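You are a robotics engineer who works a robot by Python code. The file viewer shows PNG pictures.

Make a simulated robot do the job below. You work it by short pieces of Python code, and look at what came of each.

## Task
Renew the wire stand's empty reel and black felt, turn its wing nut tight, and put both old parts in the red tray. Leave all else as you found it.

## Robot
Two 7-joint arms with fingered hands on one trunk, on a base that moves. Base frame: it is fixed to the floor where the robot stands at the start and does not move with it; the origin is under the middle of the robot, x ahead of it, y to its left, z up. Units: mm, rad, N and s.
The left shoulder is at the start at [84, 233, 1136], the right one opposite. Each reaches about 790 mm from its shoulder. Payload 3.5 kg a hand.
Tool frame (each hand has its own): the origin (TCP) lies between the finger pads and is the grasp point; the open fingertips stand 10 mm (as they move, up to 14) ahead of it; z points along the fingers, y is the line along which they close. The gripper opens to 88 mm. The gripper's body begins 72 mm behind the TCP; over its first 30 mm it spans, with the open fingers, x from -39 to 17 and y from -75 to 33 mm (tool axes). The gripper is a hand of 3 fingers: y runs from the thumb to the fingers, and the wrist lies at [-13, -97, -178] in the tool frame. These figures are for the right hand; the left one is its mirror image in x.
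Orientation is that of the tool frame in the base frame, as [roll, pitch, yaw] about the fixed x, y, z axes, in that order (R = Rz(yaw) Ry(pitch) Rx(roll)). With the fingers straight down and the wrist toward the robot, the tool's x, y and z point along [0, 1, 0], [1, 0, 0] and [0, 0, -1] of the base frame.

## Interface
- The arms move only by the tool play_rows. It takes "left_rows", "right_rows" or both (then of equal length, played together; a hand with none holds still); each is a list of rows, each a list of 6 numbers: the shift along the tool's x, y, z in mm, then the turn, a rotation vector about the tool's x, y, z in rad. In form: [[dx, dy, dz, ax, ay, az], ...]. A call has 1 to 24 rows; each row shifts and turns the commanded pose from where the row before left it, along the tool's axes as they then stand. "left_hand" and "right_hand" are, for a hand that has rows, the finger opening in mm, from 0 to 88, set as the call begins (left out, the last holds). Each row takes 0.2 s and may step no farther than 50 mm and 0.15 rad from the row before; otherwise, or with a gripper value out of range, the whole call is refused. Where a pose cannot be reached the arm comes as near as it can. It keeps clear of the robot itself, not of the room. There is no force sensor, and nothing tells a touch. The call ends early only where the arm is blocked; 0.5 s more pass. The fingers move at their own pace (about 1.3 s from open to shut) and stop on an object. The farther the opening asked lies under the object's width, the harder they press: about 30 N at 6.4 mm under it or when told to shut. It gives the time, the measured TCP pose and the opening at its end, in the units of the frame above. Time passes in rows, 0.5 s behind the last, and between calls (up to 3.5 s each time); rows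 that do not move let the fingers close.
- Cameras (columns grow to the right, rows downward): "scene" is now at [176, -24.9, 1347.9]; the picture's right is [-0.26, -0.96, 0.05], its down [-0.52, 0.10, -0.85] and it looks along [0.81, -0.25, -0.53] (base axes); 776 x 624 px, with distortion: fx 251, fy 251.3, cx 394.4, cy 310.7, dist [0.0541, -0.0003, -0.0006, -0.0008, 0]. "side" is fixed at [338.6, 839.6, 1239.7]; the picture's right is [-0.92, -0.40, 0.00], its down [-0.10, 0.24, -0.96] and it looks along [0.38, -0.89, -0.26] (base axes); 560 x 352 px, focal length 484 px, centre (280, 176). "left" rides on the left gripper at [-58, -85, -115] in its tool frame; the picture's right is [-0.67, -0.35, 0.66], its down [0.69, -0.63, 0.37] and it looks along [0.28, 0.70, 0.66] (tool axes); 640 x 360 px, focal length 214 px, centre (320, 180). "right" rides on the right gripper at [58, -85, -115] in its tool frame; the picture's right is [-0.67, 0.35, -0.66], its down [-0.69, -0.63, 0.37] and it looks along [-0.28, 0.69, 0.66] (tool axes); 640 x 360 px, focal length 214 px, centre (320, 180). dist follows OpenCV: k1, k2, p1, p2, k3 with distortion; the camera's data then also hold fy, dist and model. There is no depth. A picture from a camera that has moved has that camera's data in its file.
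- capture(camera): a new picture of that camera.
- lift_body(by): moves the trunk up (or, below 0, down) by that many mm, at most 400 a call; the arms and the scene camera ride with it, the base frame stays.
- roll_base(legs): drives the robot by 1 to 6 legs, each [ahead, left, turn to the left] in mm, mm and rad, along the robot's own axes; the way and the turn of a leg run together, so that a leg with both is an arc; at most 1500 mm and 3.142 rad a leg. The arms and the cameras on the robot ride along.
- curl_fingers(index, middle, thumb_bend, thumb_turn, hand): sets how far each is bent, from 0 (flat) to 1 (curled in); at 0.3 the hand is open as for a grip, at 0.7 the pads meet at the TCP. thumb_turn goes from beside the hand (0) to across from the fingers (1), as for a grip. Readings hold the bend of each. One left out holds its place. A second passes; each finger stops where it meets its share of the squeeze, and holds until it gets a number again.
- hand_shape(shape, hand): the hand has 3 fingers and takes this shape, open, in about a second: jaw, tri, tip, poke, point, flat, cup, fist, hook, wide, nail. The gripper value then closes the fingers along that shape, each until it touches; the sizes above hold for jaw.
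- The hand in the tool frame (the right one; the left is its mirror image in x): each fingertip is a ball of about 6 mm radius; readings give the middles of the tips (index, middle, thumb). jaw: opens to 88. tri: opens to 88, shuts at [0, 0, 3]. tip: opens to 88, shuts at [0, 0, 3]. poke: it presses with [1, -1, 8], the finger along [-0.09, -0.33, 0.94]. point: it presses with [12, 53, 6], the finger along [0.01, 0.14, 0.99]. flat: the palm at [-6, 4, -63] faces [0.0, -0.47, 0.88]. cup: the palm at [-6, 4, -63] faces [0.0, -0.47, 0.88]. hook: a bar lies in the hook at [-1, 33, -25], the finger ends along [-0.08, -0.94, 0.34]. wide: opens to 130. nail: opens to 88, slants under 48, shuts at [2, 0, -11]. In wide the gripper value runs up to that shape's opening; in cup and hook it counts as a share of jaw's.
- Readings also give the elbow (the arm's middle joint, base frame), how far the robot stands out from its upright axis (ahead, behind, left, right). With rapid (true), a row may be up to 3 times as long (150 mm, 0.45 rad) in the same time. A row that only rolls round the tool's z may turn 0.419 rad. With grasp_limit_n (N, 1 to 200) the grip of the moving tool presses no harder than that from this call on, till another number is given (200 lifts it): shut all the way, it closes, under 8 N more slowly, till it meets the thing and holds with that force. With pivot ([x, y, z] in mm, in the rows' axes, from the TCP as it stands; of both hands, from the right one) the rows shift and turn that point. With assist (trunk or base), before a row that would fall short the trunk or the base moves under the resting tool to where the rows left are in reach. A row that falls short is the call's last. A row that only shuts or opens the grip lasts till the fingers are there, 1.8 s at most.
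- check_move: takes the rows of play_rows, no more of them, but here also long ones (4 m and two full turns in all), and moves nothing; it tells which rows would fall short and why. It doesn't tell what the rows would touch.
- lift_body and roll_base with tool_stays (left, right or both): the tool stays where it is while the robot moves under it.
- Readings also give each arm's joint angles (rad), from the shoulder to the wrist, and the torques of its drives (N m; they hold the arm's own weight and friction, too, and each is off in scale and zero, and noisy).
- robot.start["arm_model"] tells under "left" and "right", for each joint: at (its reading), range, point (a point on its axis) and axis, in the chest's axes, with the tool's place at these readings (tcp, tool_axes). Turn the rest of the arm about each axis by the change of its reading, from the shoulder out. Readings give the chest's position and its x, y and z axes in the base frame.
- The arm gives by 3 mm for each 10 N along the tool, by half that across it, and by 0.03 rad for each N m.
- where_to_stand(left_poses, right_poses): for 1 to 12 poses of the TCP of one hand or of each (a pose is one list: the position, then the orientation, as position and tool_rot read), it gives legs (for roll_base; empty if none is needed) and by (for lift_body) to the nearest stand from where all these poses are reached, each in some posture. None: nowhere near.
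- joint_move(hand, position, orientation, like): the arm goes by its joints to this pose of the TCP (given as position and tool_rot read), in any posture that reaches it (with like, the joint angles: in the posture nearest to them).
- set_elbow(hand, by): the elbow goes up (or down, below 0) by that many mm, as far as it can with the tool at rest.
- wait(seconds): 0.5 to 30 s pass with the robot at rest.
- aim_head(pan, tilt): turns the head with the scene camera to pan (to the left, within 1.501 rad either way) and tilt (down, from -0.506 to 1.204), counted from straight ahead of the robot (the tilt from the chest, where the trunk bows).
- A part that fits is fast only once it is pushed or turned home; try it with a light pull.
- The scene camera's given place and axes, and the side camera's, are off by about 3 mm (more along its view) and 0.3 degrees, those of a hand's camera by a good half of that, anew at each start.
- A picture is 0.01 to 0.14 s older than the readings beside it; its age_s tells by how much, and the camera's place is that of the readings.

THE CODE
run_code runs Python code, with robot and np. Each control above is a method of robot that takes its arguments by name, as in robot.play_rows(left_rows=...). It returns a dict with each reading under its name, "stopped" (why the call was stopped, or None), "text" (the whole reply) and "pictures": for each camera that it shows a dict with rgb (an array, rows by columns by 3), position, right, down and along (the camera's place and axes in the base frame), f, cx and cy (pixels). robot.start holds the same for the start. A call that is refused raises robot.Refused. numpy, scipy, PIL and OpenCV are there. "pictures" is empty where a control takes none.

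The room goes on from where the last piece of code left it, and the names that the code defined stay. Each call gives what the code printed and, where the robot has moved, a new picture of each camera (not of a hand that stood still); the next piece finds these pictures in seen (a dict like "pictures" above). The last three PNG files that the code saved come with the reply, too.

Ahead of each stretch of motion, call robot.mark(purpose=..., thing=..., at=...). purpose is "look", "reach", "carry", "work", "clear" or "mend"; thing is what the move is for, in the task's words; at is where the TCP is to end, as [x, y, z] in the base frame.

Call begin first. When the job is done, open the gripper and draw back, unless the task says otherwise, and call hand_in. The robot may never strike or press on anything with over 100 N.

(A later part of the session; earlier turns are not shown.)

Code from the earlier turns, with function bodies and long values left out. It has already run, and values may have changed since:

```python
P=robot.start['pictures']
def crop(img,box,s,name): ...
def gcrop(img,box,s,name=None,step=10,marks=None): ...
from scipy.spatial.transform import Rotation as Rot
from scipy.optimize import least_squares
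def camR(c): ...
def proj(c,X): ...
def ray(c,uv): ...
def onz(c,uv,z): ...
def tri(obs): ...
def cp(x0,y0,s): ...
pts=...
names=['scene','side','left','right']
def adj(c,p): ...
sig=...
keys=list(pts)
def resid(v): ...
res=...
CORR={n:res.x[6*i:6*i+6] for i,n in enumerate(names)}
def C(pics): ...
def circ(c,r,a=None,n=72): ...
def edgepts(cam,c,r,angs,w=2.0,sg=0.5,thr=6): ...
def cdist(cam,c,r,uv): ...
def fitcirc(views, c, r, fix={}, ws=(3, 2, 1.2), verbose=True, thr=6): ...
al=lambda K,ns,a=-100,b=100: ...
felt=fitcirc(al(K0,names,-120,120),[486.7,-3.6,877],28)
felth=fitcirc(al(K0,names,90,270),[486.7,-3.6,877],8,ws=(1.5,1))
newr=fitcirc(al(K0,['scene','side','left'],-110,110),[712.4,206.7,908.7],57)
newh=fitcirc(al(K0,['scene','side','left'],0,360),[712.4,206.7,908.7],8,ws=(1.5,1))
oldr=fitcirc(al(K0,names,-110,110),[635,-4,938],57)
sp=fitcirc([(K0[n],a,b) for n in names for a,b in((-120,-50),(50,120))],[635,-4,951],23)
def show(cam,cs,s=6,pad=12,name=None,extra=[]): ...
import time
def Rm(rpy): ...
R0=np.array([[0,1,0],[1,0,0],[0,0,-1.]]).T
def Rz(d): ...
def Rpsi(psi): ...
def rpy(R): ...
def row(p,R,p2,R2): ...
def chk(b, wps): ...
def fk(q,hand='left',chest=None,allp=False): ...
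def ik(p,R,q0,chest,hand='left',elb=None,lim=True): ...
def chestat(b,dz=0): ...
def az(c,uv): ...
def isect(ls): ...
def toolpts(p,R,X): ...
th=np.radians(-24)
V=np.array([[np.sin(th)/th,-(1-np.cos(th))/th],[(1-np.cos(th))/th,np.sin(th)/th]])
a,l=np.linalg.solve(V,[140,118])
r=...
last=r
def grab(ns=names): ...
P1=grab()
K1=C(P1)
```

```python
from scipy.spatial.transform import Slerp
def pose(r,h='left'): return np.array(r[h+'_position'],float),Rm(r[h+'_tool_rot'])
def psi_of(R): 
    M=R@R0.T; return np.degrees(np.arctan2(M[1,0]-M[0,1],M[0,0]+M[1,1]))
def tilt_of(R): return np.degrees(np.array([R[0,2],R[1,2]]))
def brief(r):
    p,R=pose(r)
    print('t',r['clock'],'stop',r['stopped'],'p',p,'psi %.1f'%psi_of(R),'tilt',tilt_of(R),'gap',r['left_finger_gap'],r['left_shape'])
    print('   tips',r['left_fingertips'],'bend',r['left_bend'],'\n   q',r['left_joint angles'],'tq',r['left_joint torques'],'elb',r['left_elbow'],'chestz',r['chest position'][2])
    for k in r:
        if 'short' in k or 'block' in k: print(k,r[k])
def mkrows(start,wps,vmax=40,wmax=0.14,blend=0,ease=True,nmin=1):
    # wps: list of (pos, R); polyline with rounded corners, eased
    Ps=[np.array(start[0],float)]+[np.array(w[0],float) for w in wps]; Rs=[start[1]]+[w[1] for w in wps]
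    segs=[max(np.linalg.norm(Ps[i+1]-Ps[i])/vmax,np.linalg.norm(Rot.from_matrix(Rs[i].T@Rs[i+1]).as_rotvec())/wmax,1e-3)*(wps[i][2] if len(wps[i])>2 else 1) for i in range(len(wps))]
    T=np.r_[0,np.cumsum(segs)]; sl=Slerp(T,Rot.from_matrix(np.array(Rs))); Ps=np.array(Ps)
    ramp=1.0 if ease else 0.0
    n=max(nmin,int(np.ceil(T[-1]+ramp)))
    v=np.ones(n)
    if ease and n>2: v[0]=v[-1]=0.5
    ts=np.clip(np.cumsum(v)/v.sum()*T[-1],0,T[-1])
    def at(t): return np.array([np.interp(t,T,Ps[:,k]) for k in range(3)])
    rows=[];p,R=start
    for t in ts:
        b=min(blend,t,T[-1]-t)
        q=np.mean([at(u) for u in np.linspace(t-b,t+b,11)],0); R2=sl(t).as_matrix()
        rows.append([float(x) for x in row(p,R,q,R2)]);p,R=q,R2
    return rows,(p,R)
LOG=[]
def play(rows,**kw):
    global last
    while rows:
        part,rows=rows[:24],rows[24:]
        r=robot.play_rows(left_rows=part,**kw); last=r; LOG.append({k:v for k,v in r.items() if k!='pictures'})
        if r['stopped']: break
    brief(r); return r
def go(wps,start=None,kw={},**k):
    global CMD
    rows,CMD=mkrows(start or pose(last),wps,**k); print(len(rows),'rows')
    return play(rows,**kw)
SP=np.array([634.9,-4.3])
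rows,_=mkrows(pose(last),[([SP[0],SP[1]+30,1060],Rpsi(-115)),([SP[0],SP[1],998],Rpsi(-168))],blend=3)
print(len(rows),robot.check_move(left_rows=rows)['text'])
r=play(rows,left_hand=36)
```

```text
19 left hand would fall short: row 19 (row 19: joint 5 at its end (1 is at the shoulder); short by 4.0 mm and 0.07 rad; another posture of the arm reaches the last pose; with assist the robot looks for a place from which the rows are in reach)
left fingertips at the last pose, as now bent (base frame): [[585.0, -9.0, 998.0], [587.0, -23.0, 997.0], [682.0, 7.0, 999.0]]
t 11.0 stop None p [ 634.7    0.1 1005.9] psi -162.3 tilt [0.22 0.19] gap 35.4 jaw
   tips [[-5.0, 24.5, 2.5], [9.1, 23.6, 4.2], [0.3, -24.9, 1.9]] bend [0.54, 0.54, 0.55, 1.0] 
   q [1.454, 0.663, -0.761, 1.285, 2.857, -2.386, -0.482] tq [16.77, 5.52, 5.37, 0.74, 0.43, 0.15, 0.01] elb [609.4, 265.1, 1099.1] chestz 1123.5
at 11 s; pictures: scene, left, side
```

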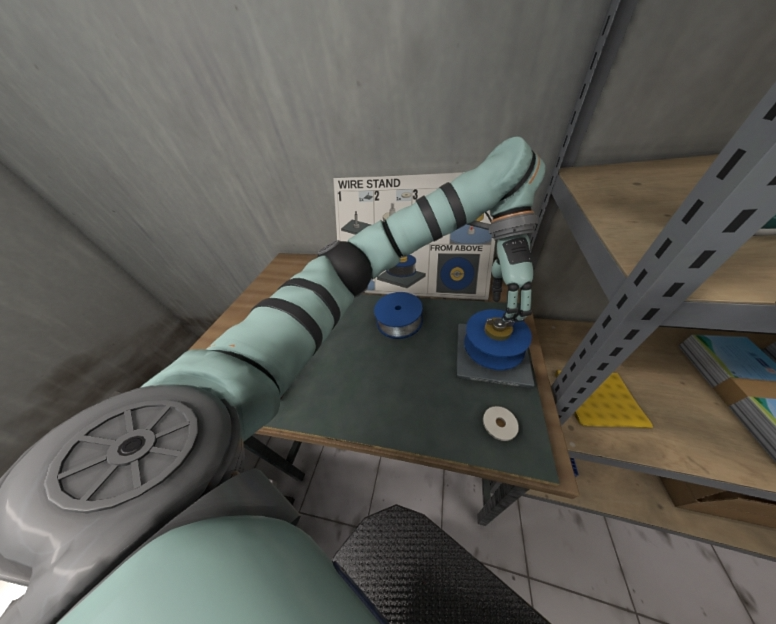

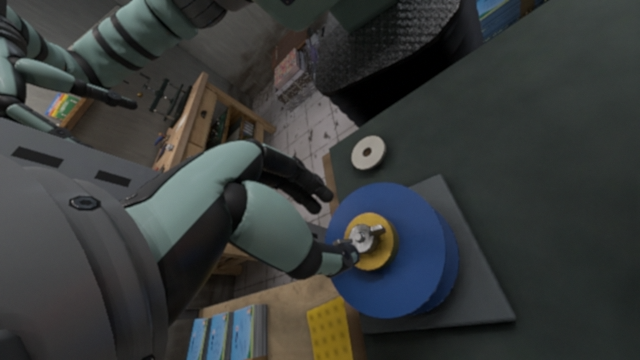

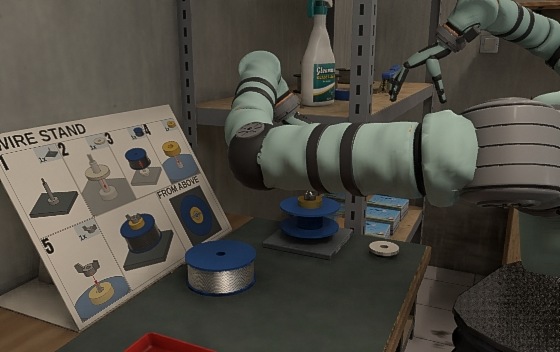

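```python
print(last['text'][:600])
P2=grab(); K2=C(P2)
for a in (-160,-164,-168,-172,-176):
    rows,_=mkrows(pose(last),[([SP[0],SP[1],961],Rpsi(a))],vmax=15)
    print(a,robot.check_move(left_rows=rows)['text'].split('\n')[0][:160])
fitcirc([(K2['left'],-180,180)],oldr[:3],oldr[3],fix={2:oldr[2]},ws=(4,2,1.2))
fitcirc([(K2['left'],-110,110)],felt[:3],felt[3],fix={2:felt[2]})
fitcirc([(K2['left'],-120,60)],sp[:3],sp[3],fix={2:sp[2]},ws=(4,2,1.2))
pl,Rl_=pose(last)
show(K2['left'],[felt,felth,oldr,sp],6,name='a.png',extra=list(toolpts(pl,Rl_,last['left_fingertips'])))
gcrop(P2['left']['rgb'],(315,200,405,280),14,'b.png',step=5)
```

```text
clock: 11.0
left_position: [634.7, 0.1, 1005.9]
left_tool_rot: [-3.137, 0.002, -1.261]
left_finger_gap: 35.4
left_shape: jaw
left_bend: [0.54, 0.54, 0.55, 1.0]
left_fingertips: [[-5.0, 24.5, 2.5], [9.1, 23.6, 4.2], [0.3, -24.9, 1.9]]
left_joint angles: [1.454, 0.663, -0.761, 1.285, 2.857, -2.386, -0.482]
left_joint torques: [16.77, 5.52, 5.37, 0.74, 0.43, 0.15, 0.01]
left_elbow: [609.4, 265.1, 1099.1]
left hand out of reach, approached as far as the arm can: row 19 (row 19: joint 5 at its end (1 is at the shoulder); short by 4.0 mm and 0.07 rad)
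right_position: [474.1, -194.8, 1132.6]
right_to
-160 every row is in reach
-164 every row is in reach
-168 every row is in reach
-172 every row is in reach
-176 left hand would fall short: row 2, 4 (row 2: joint 5 at its end (1 is at the shoulder); short by 10.0 mm and 0.07 rad; another posture of the arm reaches the la
[636.08  -4.92 938.55  58.14] n 80 med 0.14
[487.32  -4.44 876.47  27.65] n 55 med 0.05
[636.26  -5.17 950.24  24.67] n 39 med 0.06
at 11 s; pictures: scene, side, a.png, b.png
```

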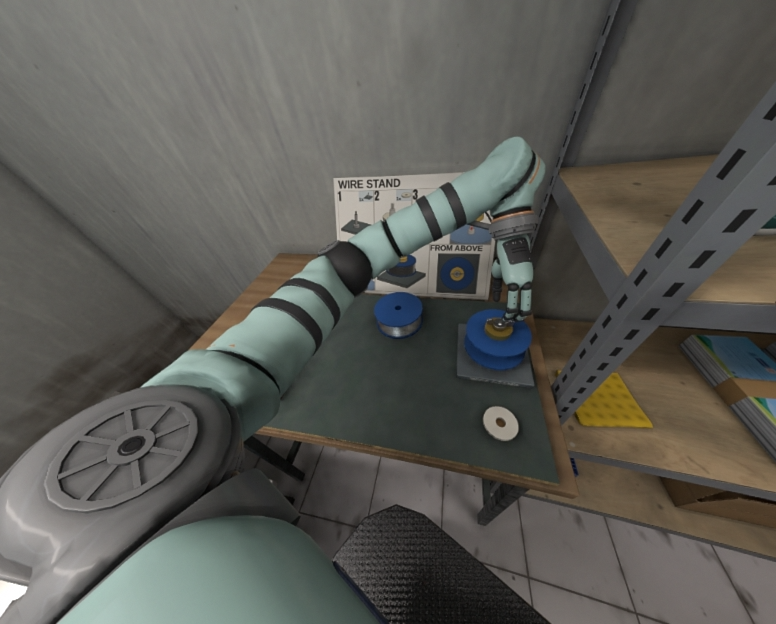

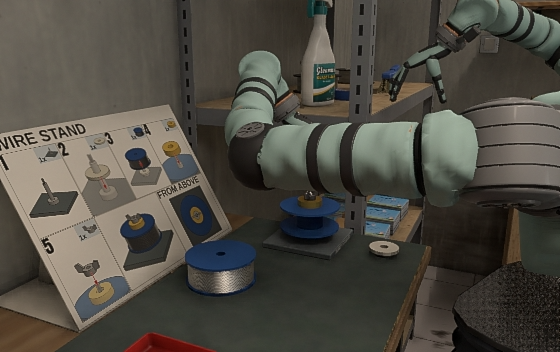

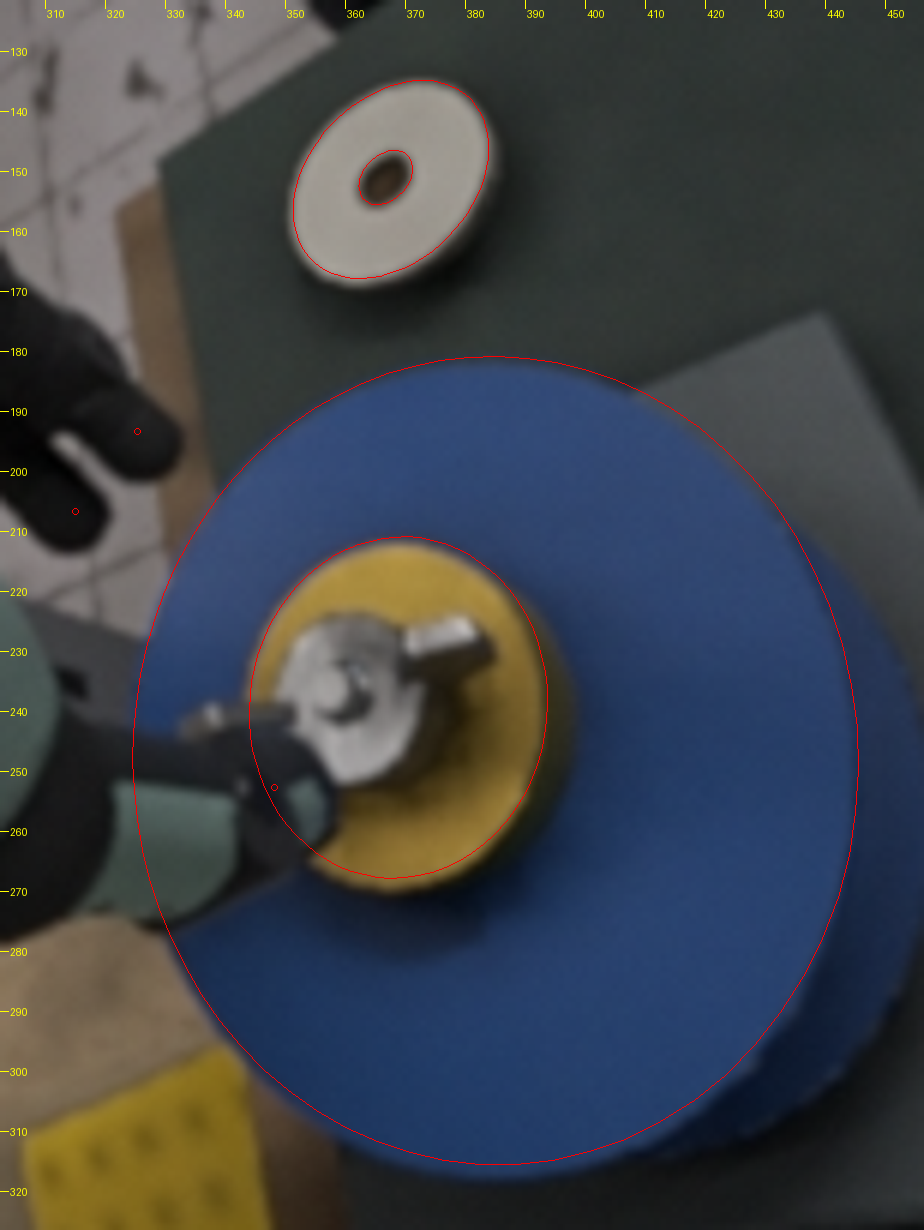

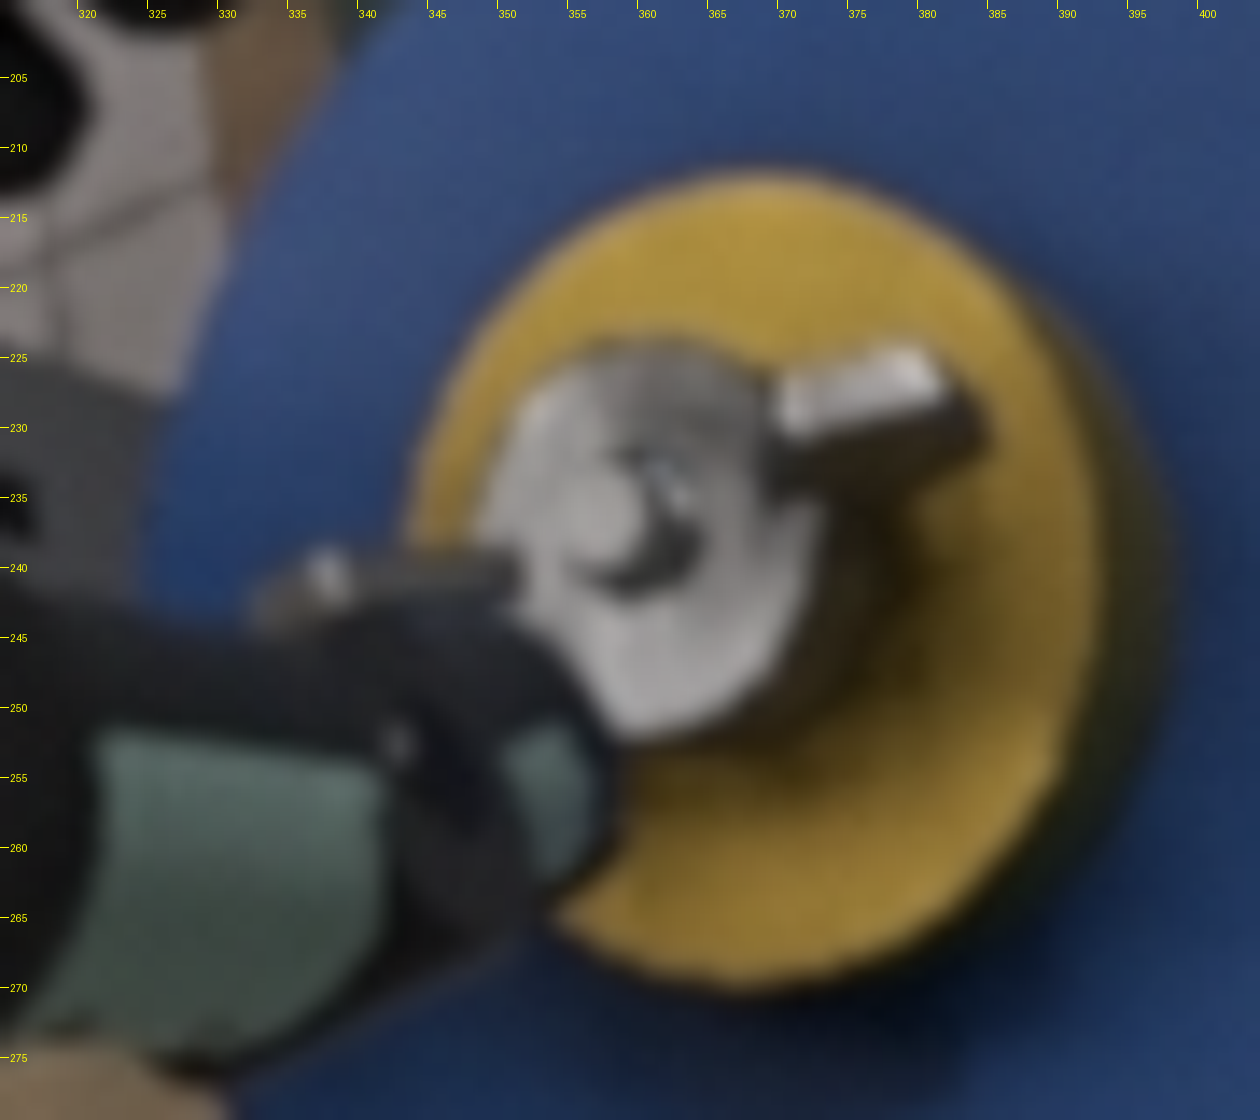

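```python
CIR={'felt':felt.copy(),'felth':felth.copy(),'newr':newr.copy(),'newh':newh.copy(),'oldr':oldr.copy(),'sp':sp.copy()}
OBS=[] # (shot id, camname, cam, circle name, uv)
def addobs(sid,n,pic,cn,a0,a1,ws=(3,1.5,1.2),guess=None):
    cam=adj(pic,CORR[n]); c=CIR[cn] if guess is None else guess
    v=fitcirc([(cam,a0,a1)],c[:3],c[3],fix={2:c[2],3:c[3]},ws=ws,verbose=False)
    base=np.arctan2(v[1]-cam['position'][1],v[0]-cam['position'][0])
    e=edgepts(cam,v[:3],v[3],base+np.radians(np.arange(a0,a1,8.)),1.0); uv=np.array([x[1] for x in e])
    d=cdist(cam,v[:3],v[3],uv); uv=uv[np.abs(d)<0.7]
    OBS.append((sid,n,{k:x for k,x in pic.items() if k!='rgb'},cn,uv))
for sid,PP in (('0',P),('1',P1)):
    for n in names:
        addobs(sid,n,PP[n],'oldr',-110,110); addobs(sid,n,PP[n],'felt',-110,110)
        if n!='right':
            addobs(sid,n,PP[n],'newh',0,360,ws=(1.5,1))
            if not(sid=='1' and n=='left'): addobs(sid,n,PP[n],'newr',-110,110)
        if n!='side': addobs(sid,n,PP[n],'felth',0,360,ws=(1.5,1))
addobs('2','left',P2['left'],'oldr',-130,130);addobs('2','left',P2['left'],'felt',-110,110);addobs('2','left',P2['left'],'felth',0,360,ws=(1.5,1));addobs('2','left',P2['left'],'sp',-110,60)
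for sid,PP in (('0',P),('1',P1)):
    for n in ('right','left'):
        addobs(sid,n,PP[n],'sp',50,120,ws=(1.5,1));addobs(sid,n,PP[n],'sp',-120,-50,ws=(1.5,1))
PTS=[('0',n,{k:x for k,x in P[n].items() if k!='rgb'},k,uv) for k in keys for n,uv in pts[k].items() if k not in('felt','hole')]
pkeys=[k for k in keys if k not in('felt','hole')]
X0={k:x for k,x in zip(keys,res.x[24:].reshape(-1,3))}
def calib(verbose=True):
    global CORR
    shots=sorted({(o[0],o[1]) for o in OBS if o[1]!='side'}); cn=[k for k in CIR if any(o[3]==k for o in OBS)]
    ssig=np.array([.25,.25,.25,.0008,.0008,.0008])
    nb=24+6*len(shots); nc=nb+4*len(cn)
    v0=np.r_[np.concatenate([CORR[n] for n in names]),np.zeros(6*len(shots)),np.concatenate([CIR[k] for k in cn]),np.concatenate([X0[k] for k in pkeys])]
    scale=np.r_[np.concatenate([sig[n] for n in names]),np.tile(ssig,len(shots)),np.ones(len(v0)-nb)]
    def f(u):
        v=v0+u*scale; cache={}
        def cam(sid,n,pic):
            if (sid,n) not in cache:
                p=v[6*names.index(n):][:6].copy()
                if n!='side': p=p+v[24+6*shots.index((sid,n)):][:6]
                cache[(sid,n)]=adj(pic,p)
            return cache[(sid,n)]
        r=[]
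        for sid,n,pic,k,uv in OBS:
            c=v[nb+4*cn.index(k):][:4]; cm=cam(sid,n,pic)
            if 'ray' not in RC.setdefault(id(uv),{}): RC[id(uv)]['ray']=ray(pic,uv)@camR(pic).T
            d=RC[id(uv)]['ray']@camR(cm); t=(c[2]-cm['position'][2])/d[:,2]; X=cm['position']+d*t[:,None]; e=X[:,:2]-c[:2]; rr=np.linalg.norm(e,axis=1)
            nrm=np.c_[e/rr[:,None],np.zeros(len(rr))]; tg=np.c_[-nrm[:,1],nrm[:,0],np.zeros(len(rr))]
            m=np.cross(tg,d); m/=np.linalg.norm(m,axis=1)[:,None]
            px=(rr-c[3])*np.abs((m*nrm).sum(1))/t*pic['f']
            r.append(px/0.5)
        for sid,n,pic,k,uv in PTS: r.append((proj(cam(sid,n,pic),v[nc+3*pkeys.index(k):][:3])-uv)/0.4)
        for n,pic,X,uv,s in TIPS: r.append((proj(adj(pic,v[6*names.index(n):][:6]),X)-uv)/s)
        r.append(v[:nb]/scale[:nb]); return np.concatenate(r)
    rs=least_squares(f,np.zeros(len(v0)),method='lm'); v=v0+rs.x*scale
    cov=np.linalg.inv(rs.jac.T@rs.jac); sd_=np.sqrt(np.diag(cov))*scale
    CORR={n:v[6*i:6*i+6] for i,n in enumerate(names)}
    for i,k in enumerate(cn): CIR[k]=v[nb+4*i:][:4]; print(k,CIR[k],sd_[nb+4*i:][:4])
    for i,k in enumerate(pkeys): X0[k]=v[nc+3*i:][:3]
    for i,n in enumerate(names): print(n,CORR[n][:3],np.degrees(CORR[n][3:]),sd_[6*i:6*i+3])
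    print('cost',rs.cost,len(rs.fun))
RC={};TIPS=[]
t0=time.time();calib();print(time.time()-t0)
K2=C(P2)
def ball(cam,X,r=5.8):
    d=X-cam['position'];d/=np.linalg.norm(d);u=np.cross(d,[0,0,1]);u/=np.linalg.norm(u);w=np.cross(d,u);a=np.linspace(0,6.283,40)
    return proj(cam,X+r*(np.outer(np.cos(a),u)+np.outer(np.sin(a),w)))
gcrop(P2['left']['rgb'],(290,170,405,280),10,'a.png',step=5,marks=[ball(K2['left'],x) for x in toolpts(pl,Rl_,last['left_fingertips'])]+[proj(K2['left'],circ(CIR['sp'],CIR['sp'][3]))])
```

```text
felt [487.07  -3.86 876.79  27.17] [0.34 0.34 1.36 0.11]
felth [487.12  -3.71 876.56   7.51] [0.32 0.33 1.36 0.06]
newr [712.66 205.79 908.23  58.  ] [0.54 0.47 1.42 0.19]
newh [712.98 205.85 908.35   7.25] [0.5  0.45 1.4  0.08]
oldr [635.24  -4.49 938.46  57.83] [0.34 0.35 1.36 0.16]
sp [635.2   -4.66 950.02  24.22] [0.36 0.35 1.35 0.13]
scene [ 0.84  2.28 -2.92] [-0.09  0.05 -0.31] [0.86 1.36 0.95]
side [ 2.45 -0.05  1.81] [-0.01 -0.11  0.19] [1.89 1.9  1.73]
left [-0.47 -1.59  2.42] [-0.03  0.19 -0.06] [0.9  0.69 0.86]
right [ 0.17 -0.08 -0.63] [ 0.27 -0.   -0.12] [1.04 0.93 1.06]
cost 79.6617493263721 1451
9.913058519363403
at 11 s; pictures: a.png
```

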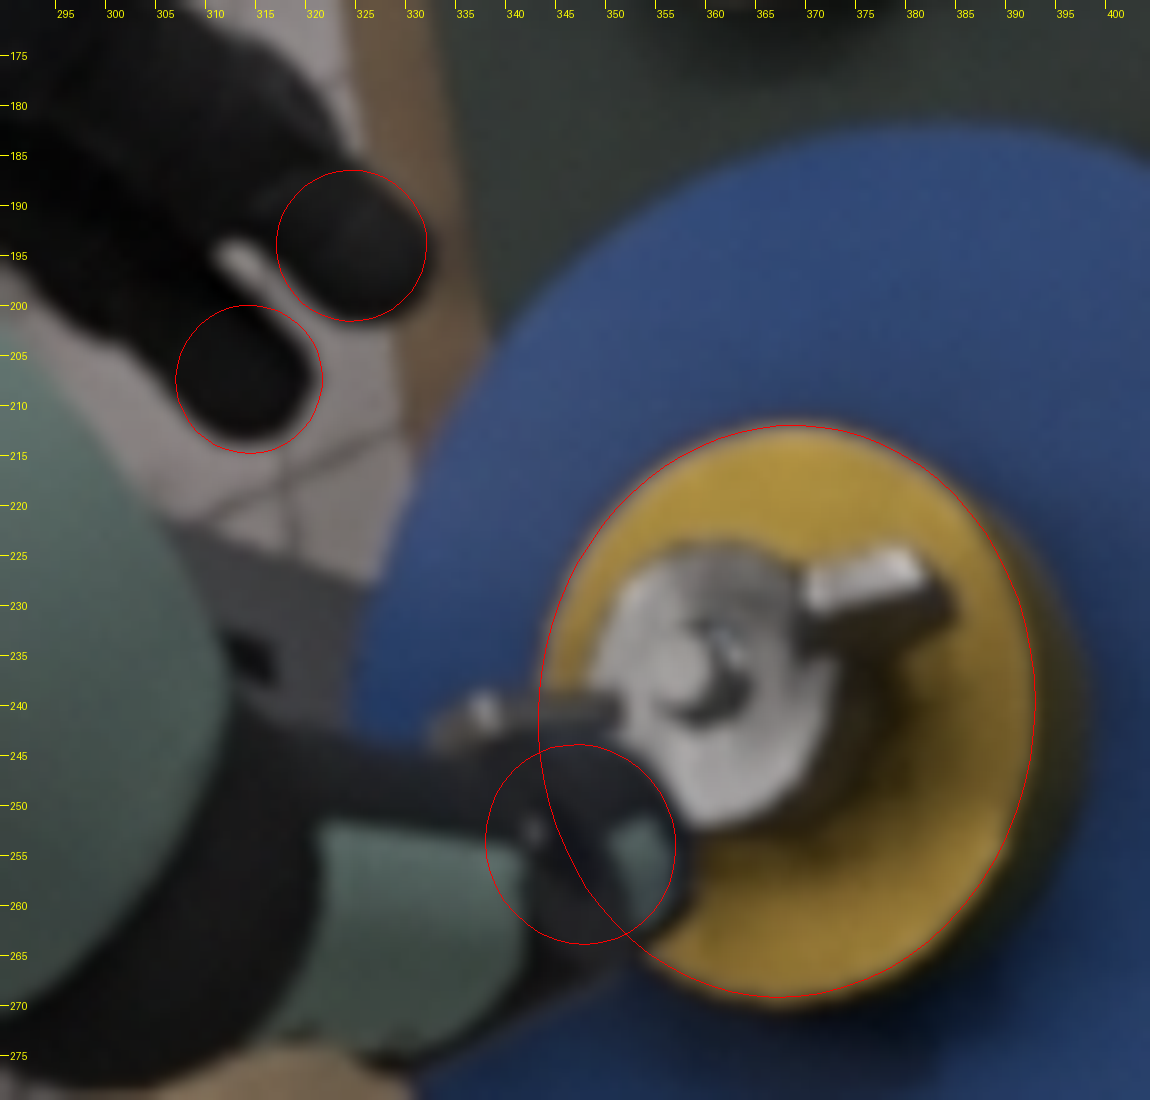

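```python
tp=toolpts(pl,Rl_,last['left_fingertips']); pic2={k:x for k,x in P2['left'].items() if k!='rgb'}
TIPS=[('left',pic2,tp[0],np.array([325.2,194.6]),0.6),('left',pic2,tp[1],np.array([313.6,206.9]),0.6)]
calib(); K2=C(P2);K1=C(P1);K0=C(P)
SP=CIR['oldr'][:2].copy()
hub=fitcirc([(K2['left'],-60,30),(K2['left'],100,160),(K2['left'],-140,-90)],[SP[0],SP[1],960],12,fix={0:SP[0],1:SP[1]},ws=(2,1.2))
c2=cp(315,200,14)
def online(cam,uv,az_):
    d=ray(cam,uv);n=np.array([-np.sin(np.radians(az_)),np.cos(np.radians(az_)),0]);t=((np.r_[SP,0]-cam['position'])@n)/(d@n);X=cam['position']+t*d
    return np.array([(X[:2]-SP)@[np.cos(np.radians(az_)),np.sin(np.radians(az_))],X[2]])
d=ray(K2['left'],c2(603,515)); 
for z in (962,964,966): print('stud top',onz(K2['left'],c2(603,515),z))
for z in (968,970,972): print('wingtops',onz(K2['left'],c2(925,372),z),onz(K2['left'],c2(328,575),z))
c3=cp(168,58,20)
for uv in [(372,270),(290,212),(275,345),(350,440),(440,445),(620,660),(745,650),(800,720),(760,800),(650,740)]: print(uv,online(K0['right'],c3(*uv),93))
gcrop(P2['left']['rgb'],(315,200,405,280),14,'b.png',step=5,marks=[proj(K2['left'],circ(hub,hub[3])),proj(K2['left'],circ([SP[0],SP[1],950],hub[3])),proj(K2['left'],circ(hub,4))])
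```

```text
felt [487.07  -3.85 876.71  27.17] [0.34 0.32 0.72 0.11]
felth [487.13  -3.71 876.48   7.51] [0.32 0.31 0.7  0.06]
newr [712.64 205.79 908.15  58.  ] [0.52 0.46 0.81 0.19]
newh [712.96 205.86 908.27   7.25] [0.49 0.43 0.8  0.08]
oldr [635.23  -4.48 938.38  57.83] [0.31 0.33 0.68 0.15]
sp [635.19  -4.65 949.94  24.22] [0.32 0.34 0.66 0.13]
scene [ 0.86  2.31 -2.85] [-0.09  0.05 -0.31] [0.84 1.2  0.73]
side [2.48 0.02 1.88] [-0.01 -0.1   0.19] [1.86 1.75 1.67]
left [-0.39 -1.6   2.49] [-0.02  0.19 -0.06] [0.39 0.4  0.58]
right [ 0.11 -0.07 -0.56] [ 0.27 -0.   -0.12] [0.9  0.87 0.8 ]
cost 81.75738988562541 1455
[635.23  -4.48 959.57  11.73] n 50 med 0.18
stud top [634.57  -5.64 962.  ]
stud top [635.33  -4.56 964.  ]
stud top [636.1   -3.48 966.  ]
wingtops [636.16  18.87 968.  ] [633.93 -21.88 968.  ]
wingtops [636.93  19.67 970.  ] [634.73 -20.54 970.  ]
wingtops [637.71  20.47 972.  ] [635.54 -19.2  972.  ]
(372, 270) [ 16.35 970.91]
(290, 212) [ 22.67 969.59]
(275, 345) [ 20.89 957.67]
(350, 440) [ 14.01 955.34]
(440, 445) [  8.15 961.72]
(620, 660) [ -8.73 957.24]
(745, 650) [-16.27 967.65]
(800, 720) [-21.72 965.97]
(760, 800) [-21.65 956.  ]
(650, 740) [-12.9  952.61]
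at 11 s; pictures: b.png
```

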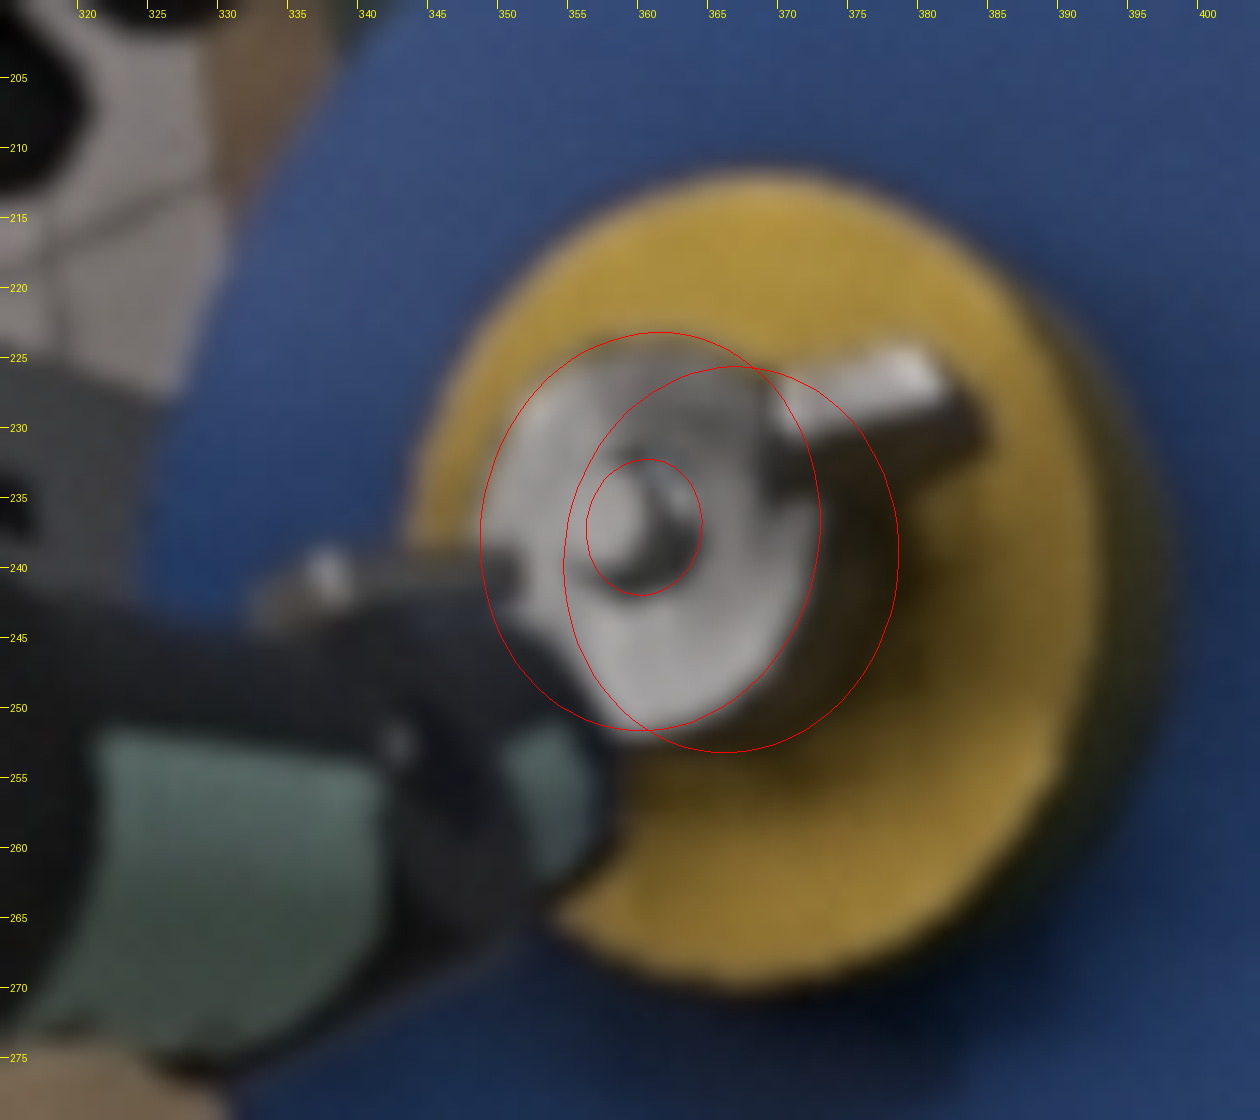

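```python
robot.mark(purpose='reach',thing='wing nut',at=[float(SP[0]),float(SP[1]),960.5])
r=go([([SP[0],SP[1],975],Rpsi(-166)),([SP[0],SP[1],960.6],Rpsi(-168),1.6)],vmax=14,blend=0.5)
```

```text
5 rows
t 12.4 stop None p [634.9  -6.5 958.6] psi -168.3 tilt [-0.15 -0.03] gap 35.4 jaw
   tips [[-5.0, 24.5, 2.5], [9.1, 23.6, 4.2], [0.3, -24.9, 1.9]] bend [0.54, 0.54, 0.55, 1.0] 
   q [1.393, 0.595, -0.773, 1.229, 2.806, -2.428, -0.599] tq [16.49, 5.94, 5.52, 1.27, 0.34, 0.2, 0.04] elb [604.0, 252.4, 1071.4] chestz 1123.5
at 12 s; pictures: scene, left, side
```

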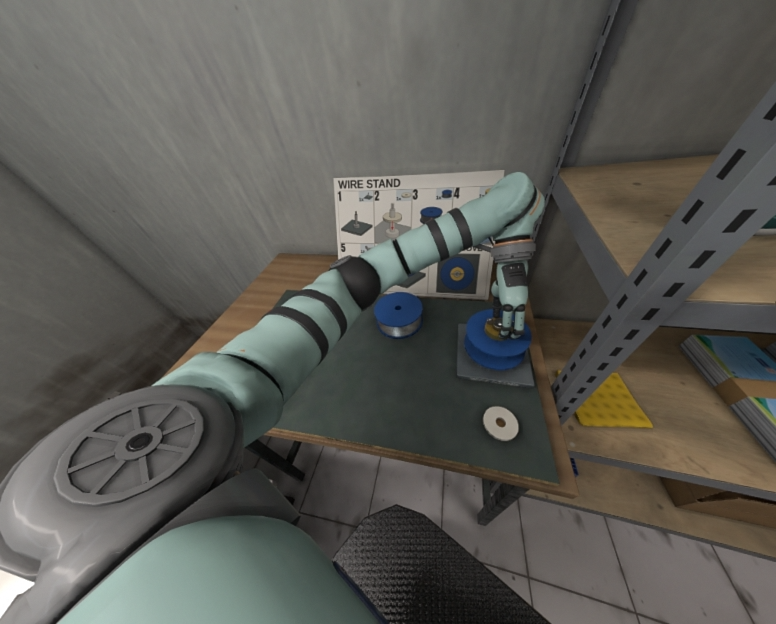

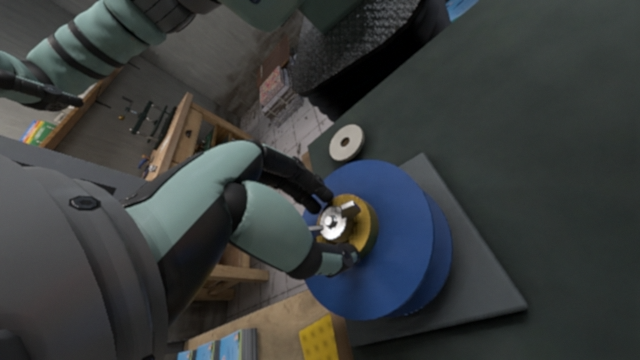

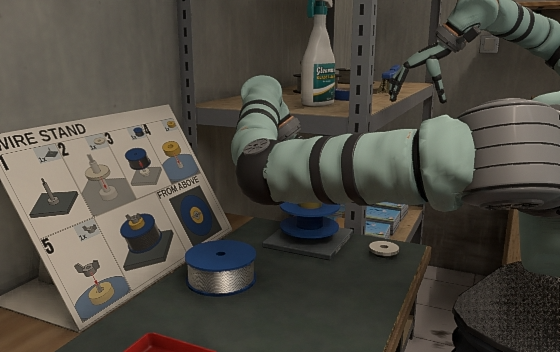

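```python
P3=grab(['left']);
r=go([([SP[0],SP[1],960.4],Rpsi(-168))],vmax=10)
robot.mark(purpose='work',thing='wing nut',at=[float(SP[0]),float(SP[1]),960.5])
Z=[0.,0,0,0,0,0]
r=play([Z],left_hand=0)
P4=grab(['left'])
def rollrows(deg,dz=0,wmax=0.3,ease=True):
    # deg: + is anticlockwise seen from above; dz: rise
    n=int(np.ceil(abs(np.radians(deg))/wmax+(1 if ease else 0))); v=np.ones(n)
    if ease and n>2: v[0]=v[-1]=.5
    v/=v.sum(); return [[0.,0.,float(-dz*x),0.,0.,float(-np.radians(deg)*x)] for x in v]
gcrop(P4['left']['rgb'],(280,170,400,290),9,'a.png',step=10)
if abs(r['left_finger_gap']-22)<6:
    r=play(rollrows(45,0.3,0.15))
    P5=grab(); gcrop(P5['left']['rgb'],(280,170,400,290),9,'b.png',step=10)
    K5=C(P5); gcrop(K5['right']['rgb'],(90,20,260,180),6,'c.png',marks=[proj(K5['right'],[X0['pNL'],X0['pNR']])])
```

```text
2 rows
t 12.9 stop None p [635.7  -4.6 961.6] psi -168.3 tilt [-0.15 -0.03] gap 35.4 jaw
   tips [[-5.0, 24.5, 2.5], [9.1, 23.6, 4.2], [0.3, -24.9, 1.9]] bend [0.54, 0.54, 0.55, 1.0] 
   q [1.396, 0.602, -0.775, 1.234, 2.815, -2.429, -0.595] tq [16.56, 5.8, 5.2, 1.14, 0.46, 0.19, 0.05] elb [603.6, 252.8, 1070.0] chestz 1123.5
t 14.6 stop None p [636.1  -3.6 960.3] psi -168.3 tilt [-0.15 -0.03] gap 14.7 jaw
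   tips [[-4.7, 13.1, 3.8], [8.7, 12.9, 2.9], [-0.3, -14.8, 3.3]] bend [0.64, 0.64, 0.61, 1.0] 
   q [1.395, 0.604, -0.775, 1.236, 2.815, -2.429, -0.597] tq [17.64, 5.03, 5.45, 0.91, 0.43, 0.14, 0.02] elb [606.4, 255.1, 1070.6] chestz 1123.5
at 15 s; pictures: scene, left, side, a.png
```

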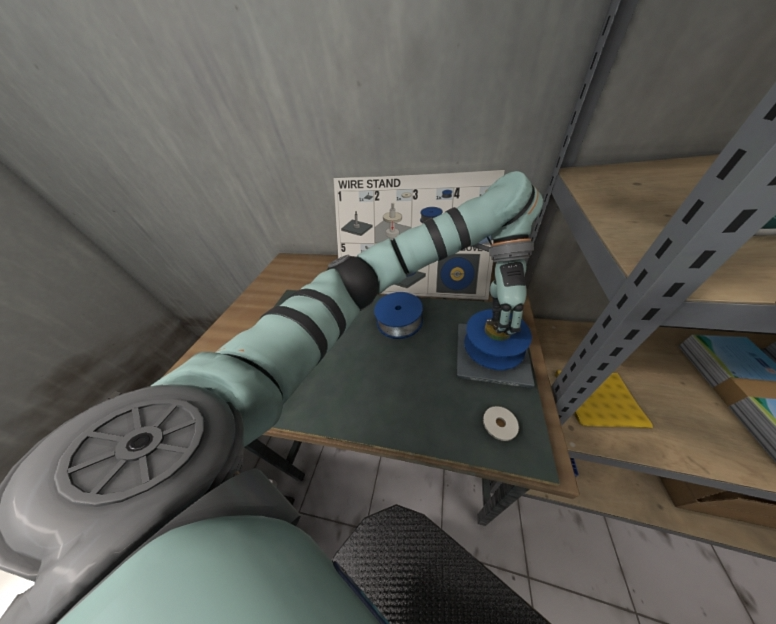

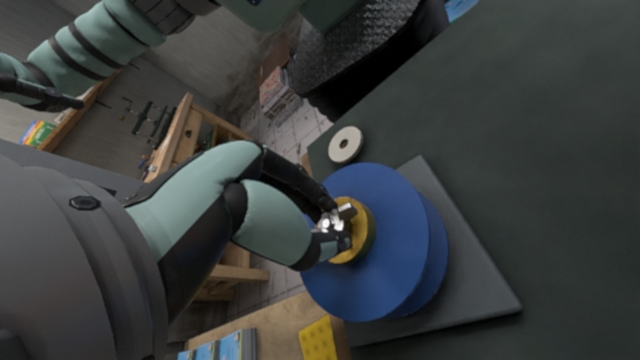

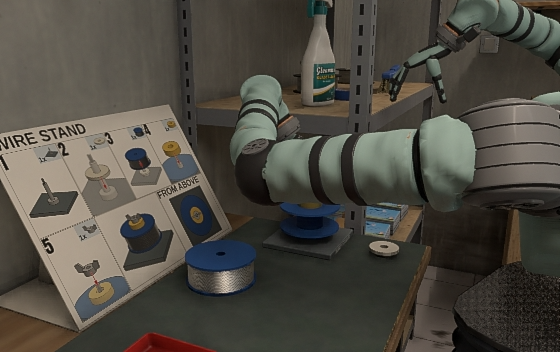

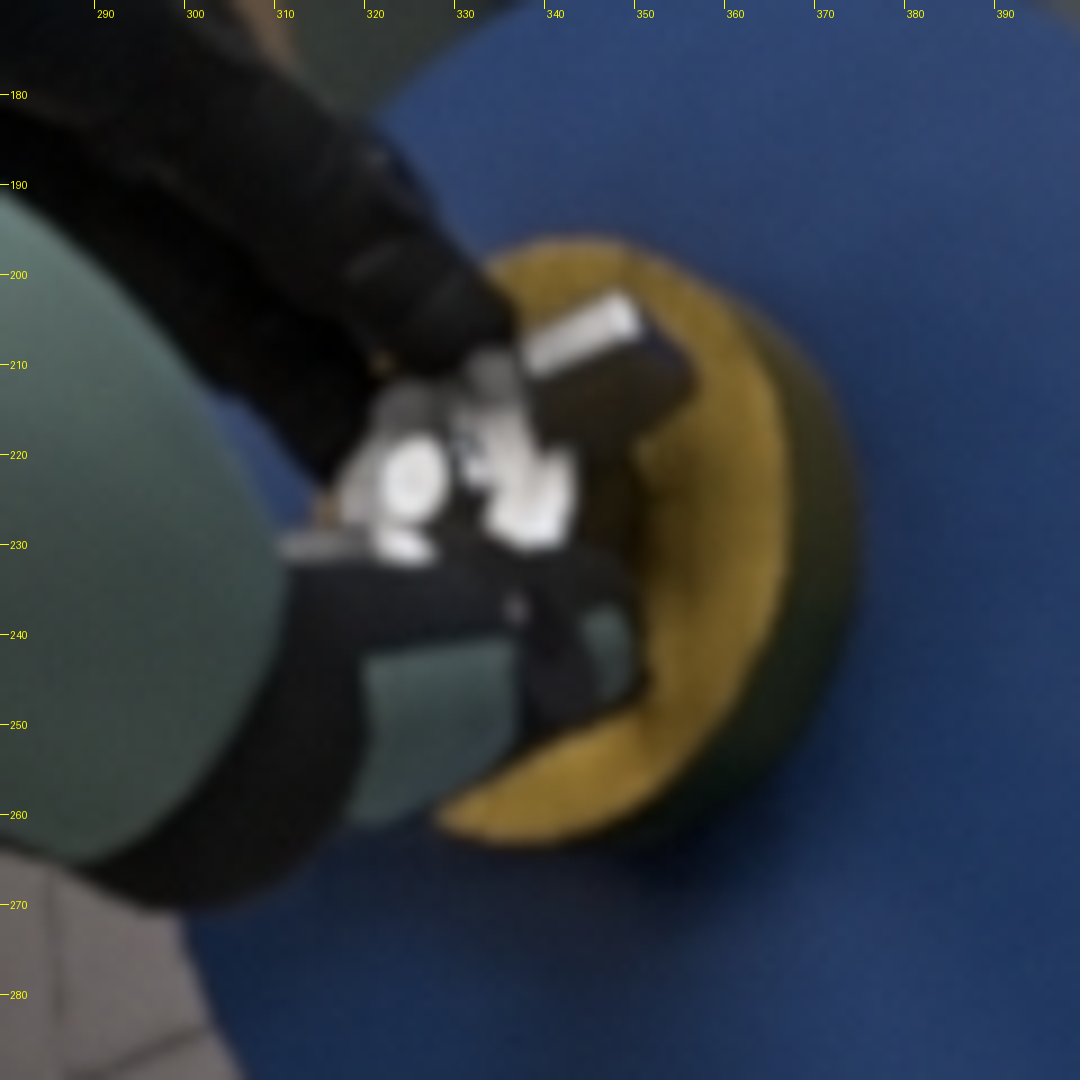

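```python
r=play(rollrows(45,0.3,0.15))
P5=grab(); gcrop(P5['left']['rgb'],(280,170,400,290),9,'b.png',step=10)
K5=C(P5); gcrop(K5['right']['rgb'],(90,20,260,180),6,'c.png',marks=[proj(K5['right'],[X0['pNL'],X0['pNR']])])
```

```text
t 16.4 stop None p [635.7  -3.  960.4] psi -123.0 tilt [ 0.13 -0.33] gap 14.0 jaw
   tips [[-4.7, 13.1, 3.8], [10.6, 12.3, 3.2], [0.8, -14.2, 1.5]] bend [0.65, 0.64, 0.61, 1.0] 
   q [1.171, 0.731, -0.574, 1.616, 2.258, -1.874, -0.159] tq [16.49, 7.46, 7.54, 0.75, -0.27, 0.33, -0.04] elb [596.4, 320.3, 1028.0] chestz 1120.9
at 16 s; pictures: scene, left, side, b.png, c.png
```

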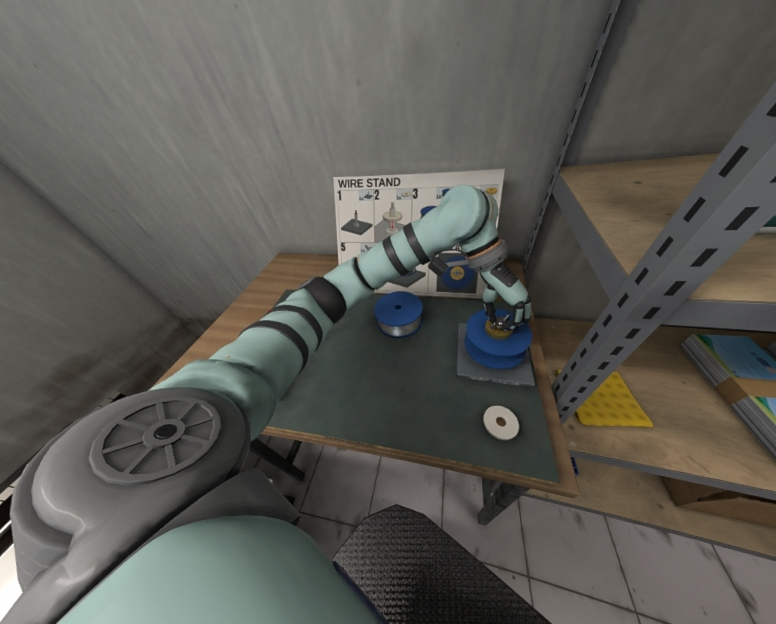

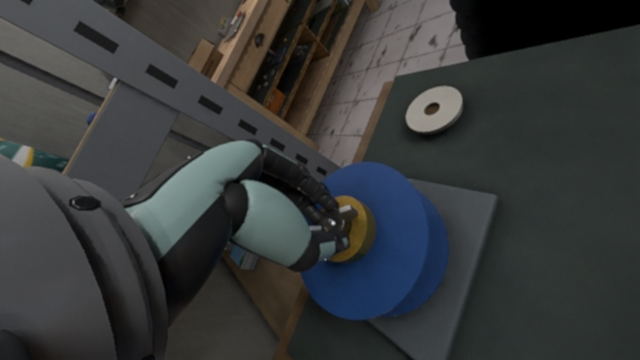

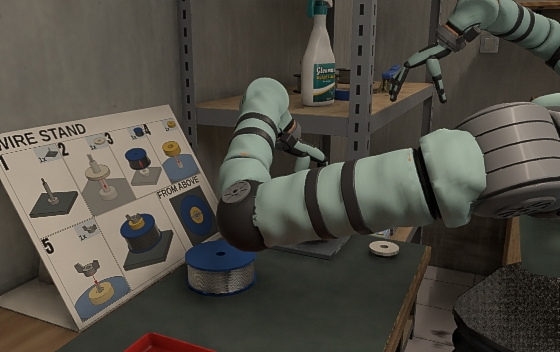

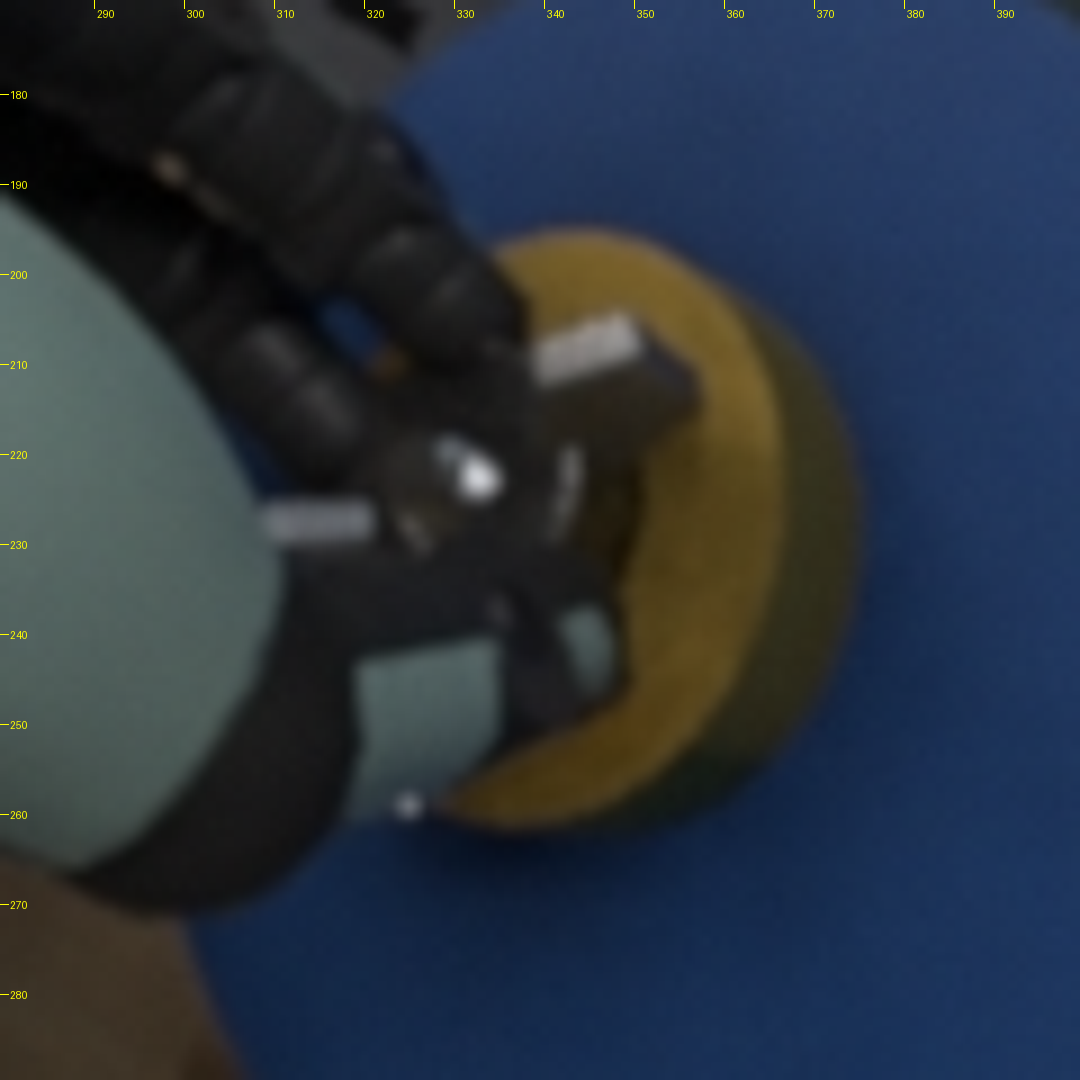

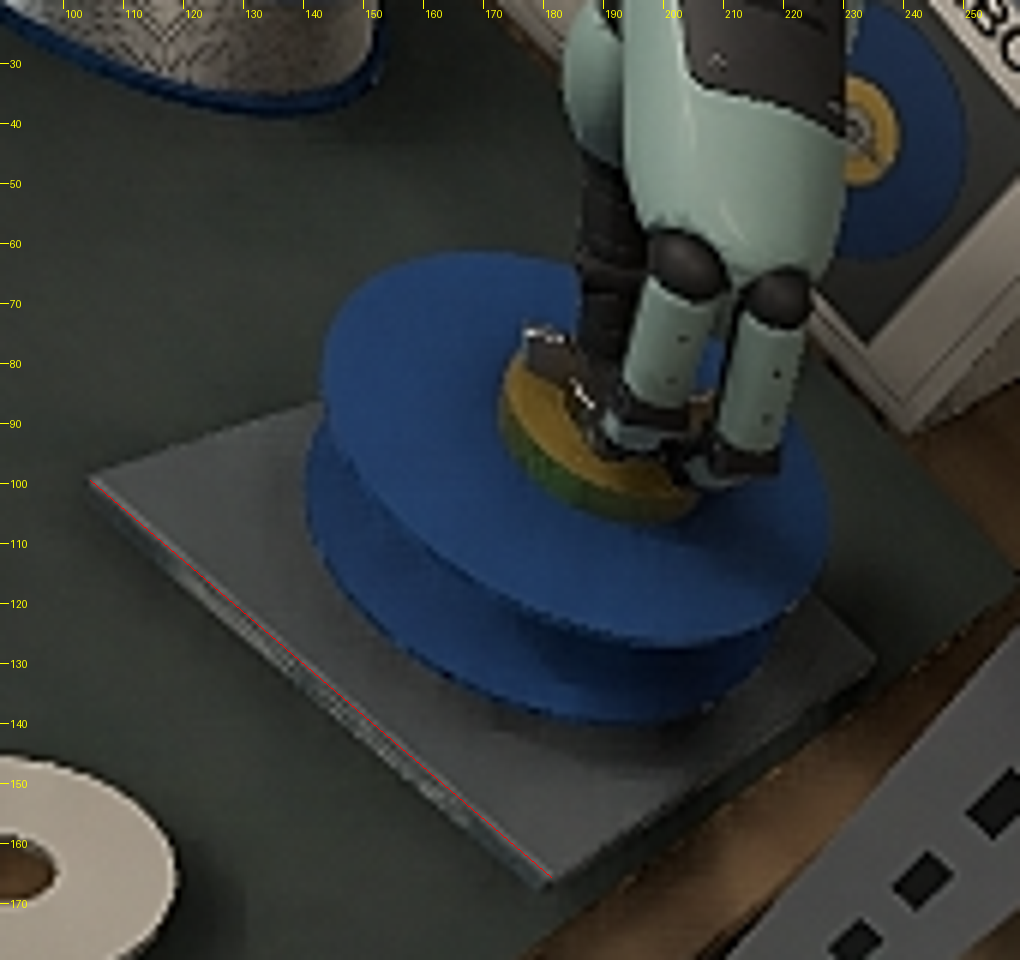

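```python
def chest_of(r): return (np.array(r['chest position']),np.array(r['chest axes']).T)
def jac(q,ch):
    p,R=fk(q,'left',ch);J=np.zeros((6,7))
    for i in range(7):
        dq=q.copy();dq[i]+=1e-5;p2,R2=fk(dq,'left',ch);J[:3,i]=(p2-p)/1e-5;J[3:,i]=Rot.from_matrix(R2@R.T).as_rotvec()/1e-5
    return J
def sim(q,ch,rows,W=np.ones(7),sub=4):
    q=np.array(q,float);p,R=fk(q,'left',ch);out=[]
    for rw in rows:
        for s in range(sub):
            p=p+R@np.array(rw[:3])/sub;R=R@Rot.from_rotvec(np.array(rw[3:])/sub).as_matrix()
            for it in range(2):
                pp,RR=fk(q,'left',ch);e=np.r_[p-pp,Rot.from_matrix(R@RR.T).as_rotvec()];J=jac(q,ch)
                q=q+W*(np.linalg.pinv(J*W)@e)
        out.append((q.copy(),fk(q,'left',ch,True)[2][3]))
    return out
ch=chest_of(last)
o=sim(LOG[-2]['left_joint angles'],ch,rollrows(45,0,0.15));print(o[-1],last['left_joint angles'],last['left_elbow'])
for q,e in sim(last['left_joint angles'],ch,rollrows(133,0,0.3)): print(q,e)
print(robot.check_move(left_rows=rollrows(133,0.5,0.3))['text'])
```

```text
(array([ 1.17,  0.73, -0.58,  1.6 ,  2.26, -1.88, -0.16]), array([ 597.19,  317.11, 1028.75])) [1.171, 0.731, -0.574, 1.616, 2.258, -1.874, -0.159] [596.4, 320.3, 1028.0]
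[ 1.14  0.75 -0.56  1.69  2.16 -1.79 -0.04] [ 595.07  328.94 1025.39]
[ 1.1   0.8  -0.57  1.82  1.95 -1.67  0.24] [ 591.94  346.38 1023.09]
[ 1.1   0.84 -0.6   1.94  1.74 -1.61  0.58] [ 591.23  357.16 1026.66]
[ 1.12  0.86 -0.66  2.03  1.58 -1.66  0.98] [ 593.65  358.69 1034.88]
[ 1.18  0.86 -0.75  2.08  1.49 -1.8   1.41] [ 598.88  350.01 1047.05]
[ 1.28  0.85 -0.87  2.1   1.5  -2.    1.86] [ 605.52  332.53 1064.04]
[ 1.4   0.82 -1.    2.07  1.63 -2.21  2.32] [ 611.56  309.56 1088.89]
[ 1.56  0.79 -1.17  2.    1.83 -2.36  2.75] [ 614.24  283.91 1124.53]
[ 1.65  0.77 -1.26  1.96  1.94 -2.39  2.94] [ 613.19  270.37 1144.71]
every row is in reach
left fingertips at the last pose, as now bent (base frame): [[650.0, -6.0, 959.0], [647.0, 10.0, 959.0], [622.0, -5.0, 960.0]]
at 16 s; pictures: scene, side
```

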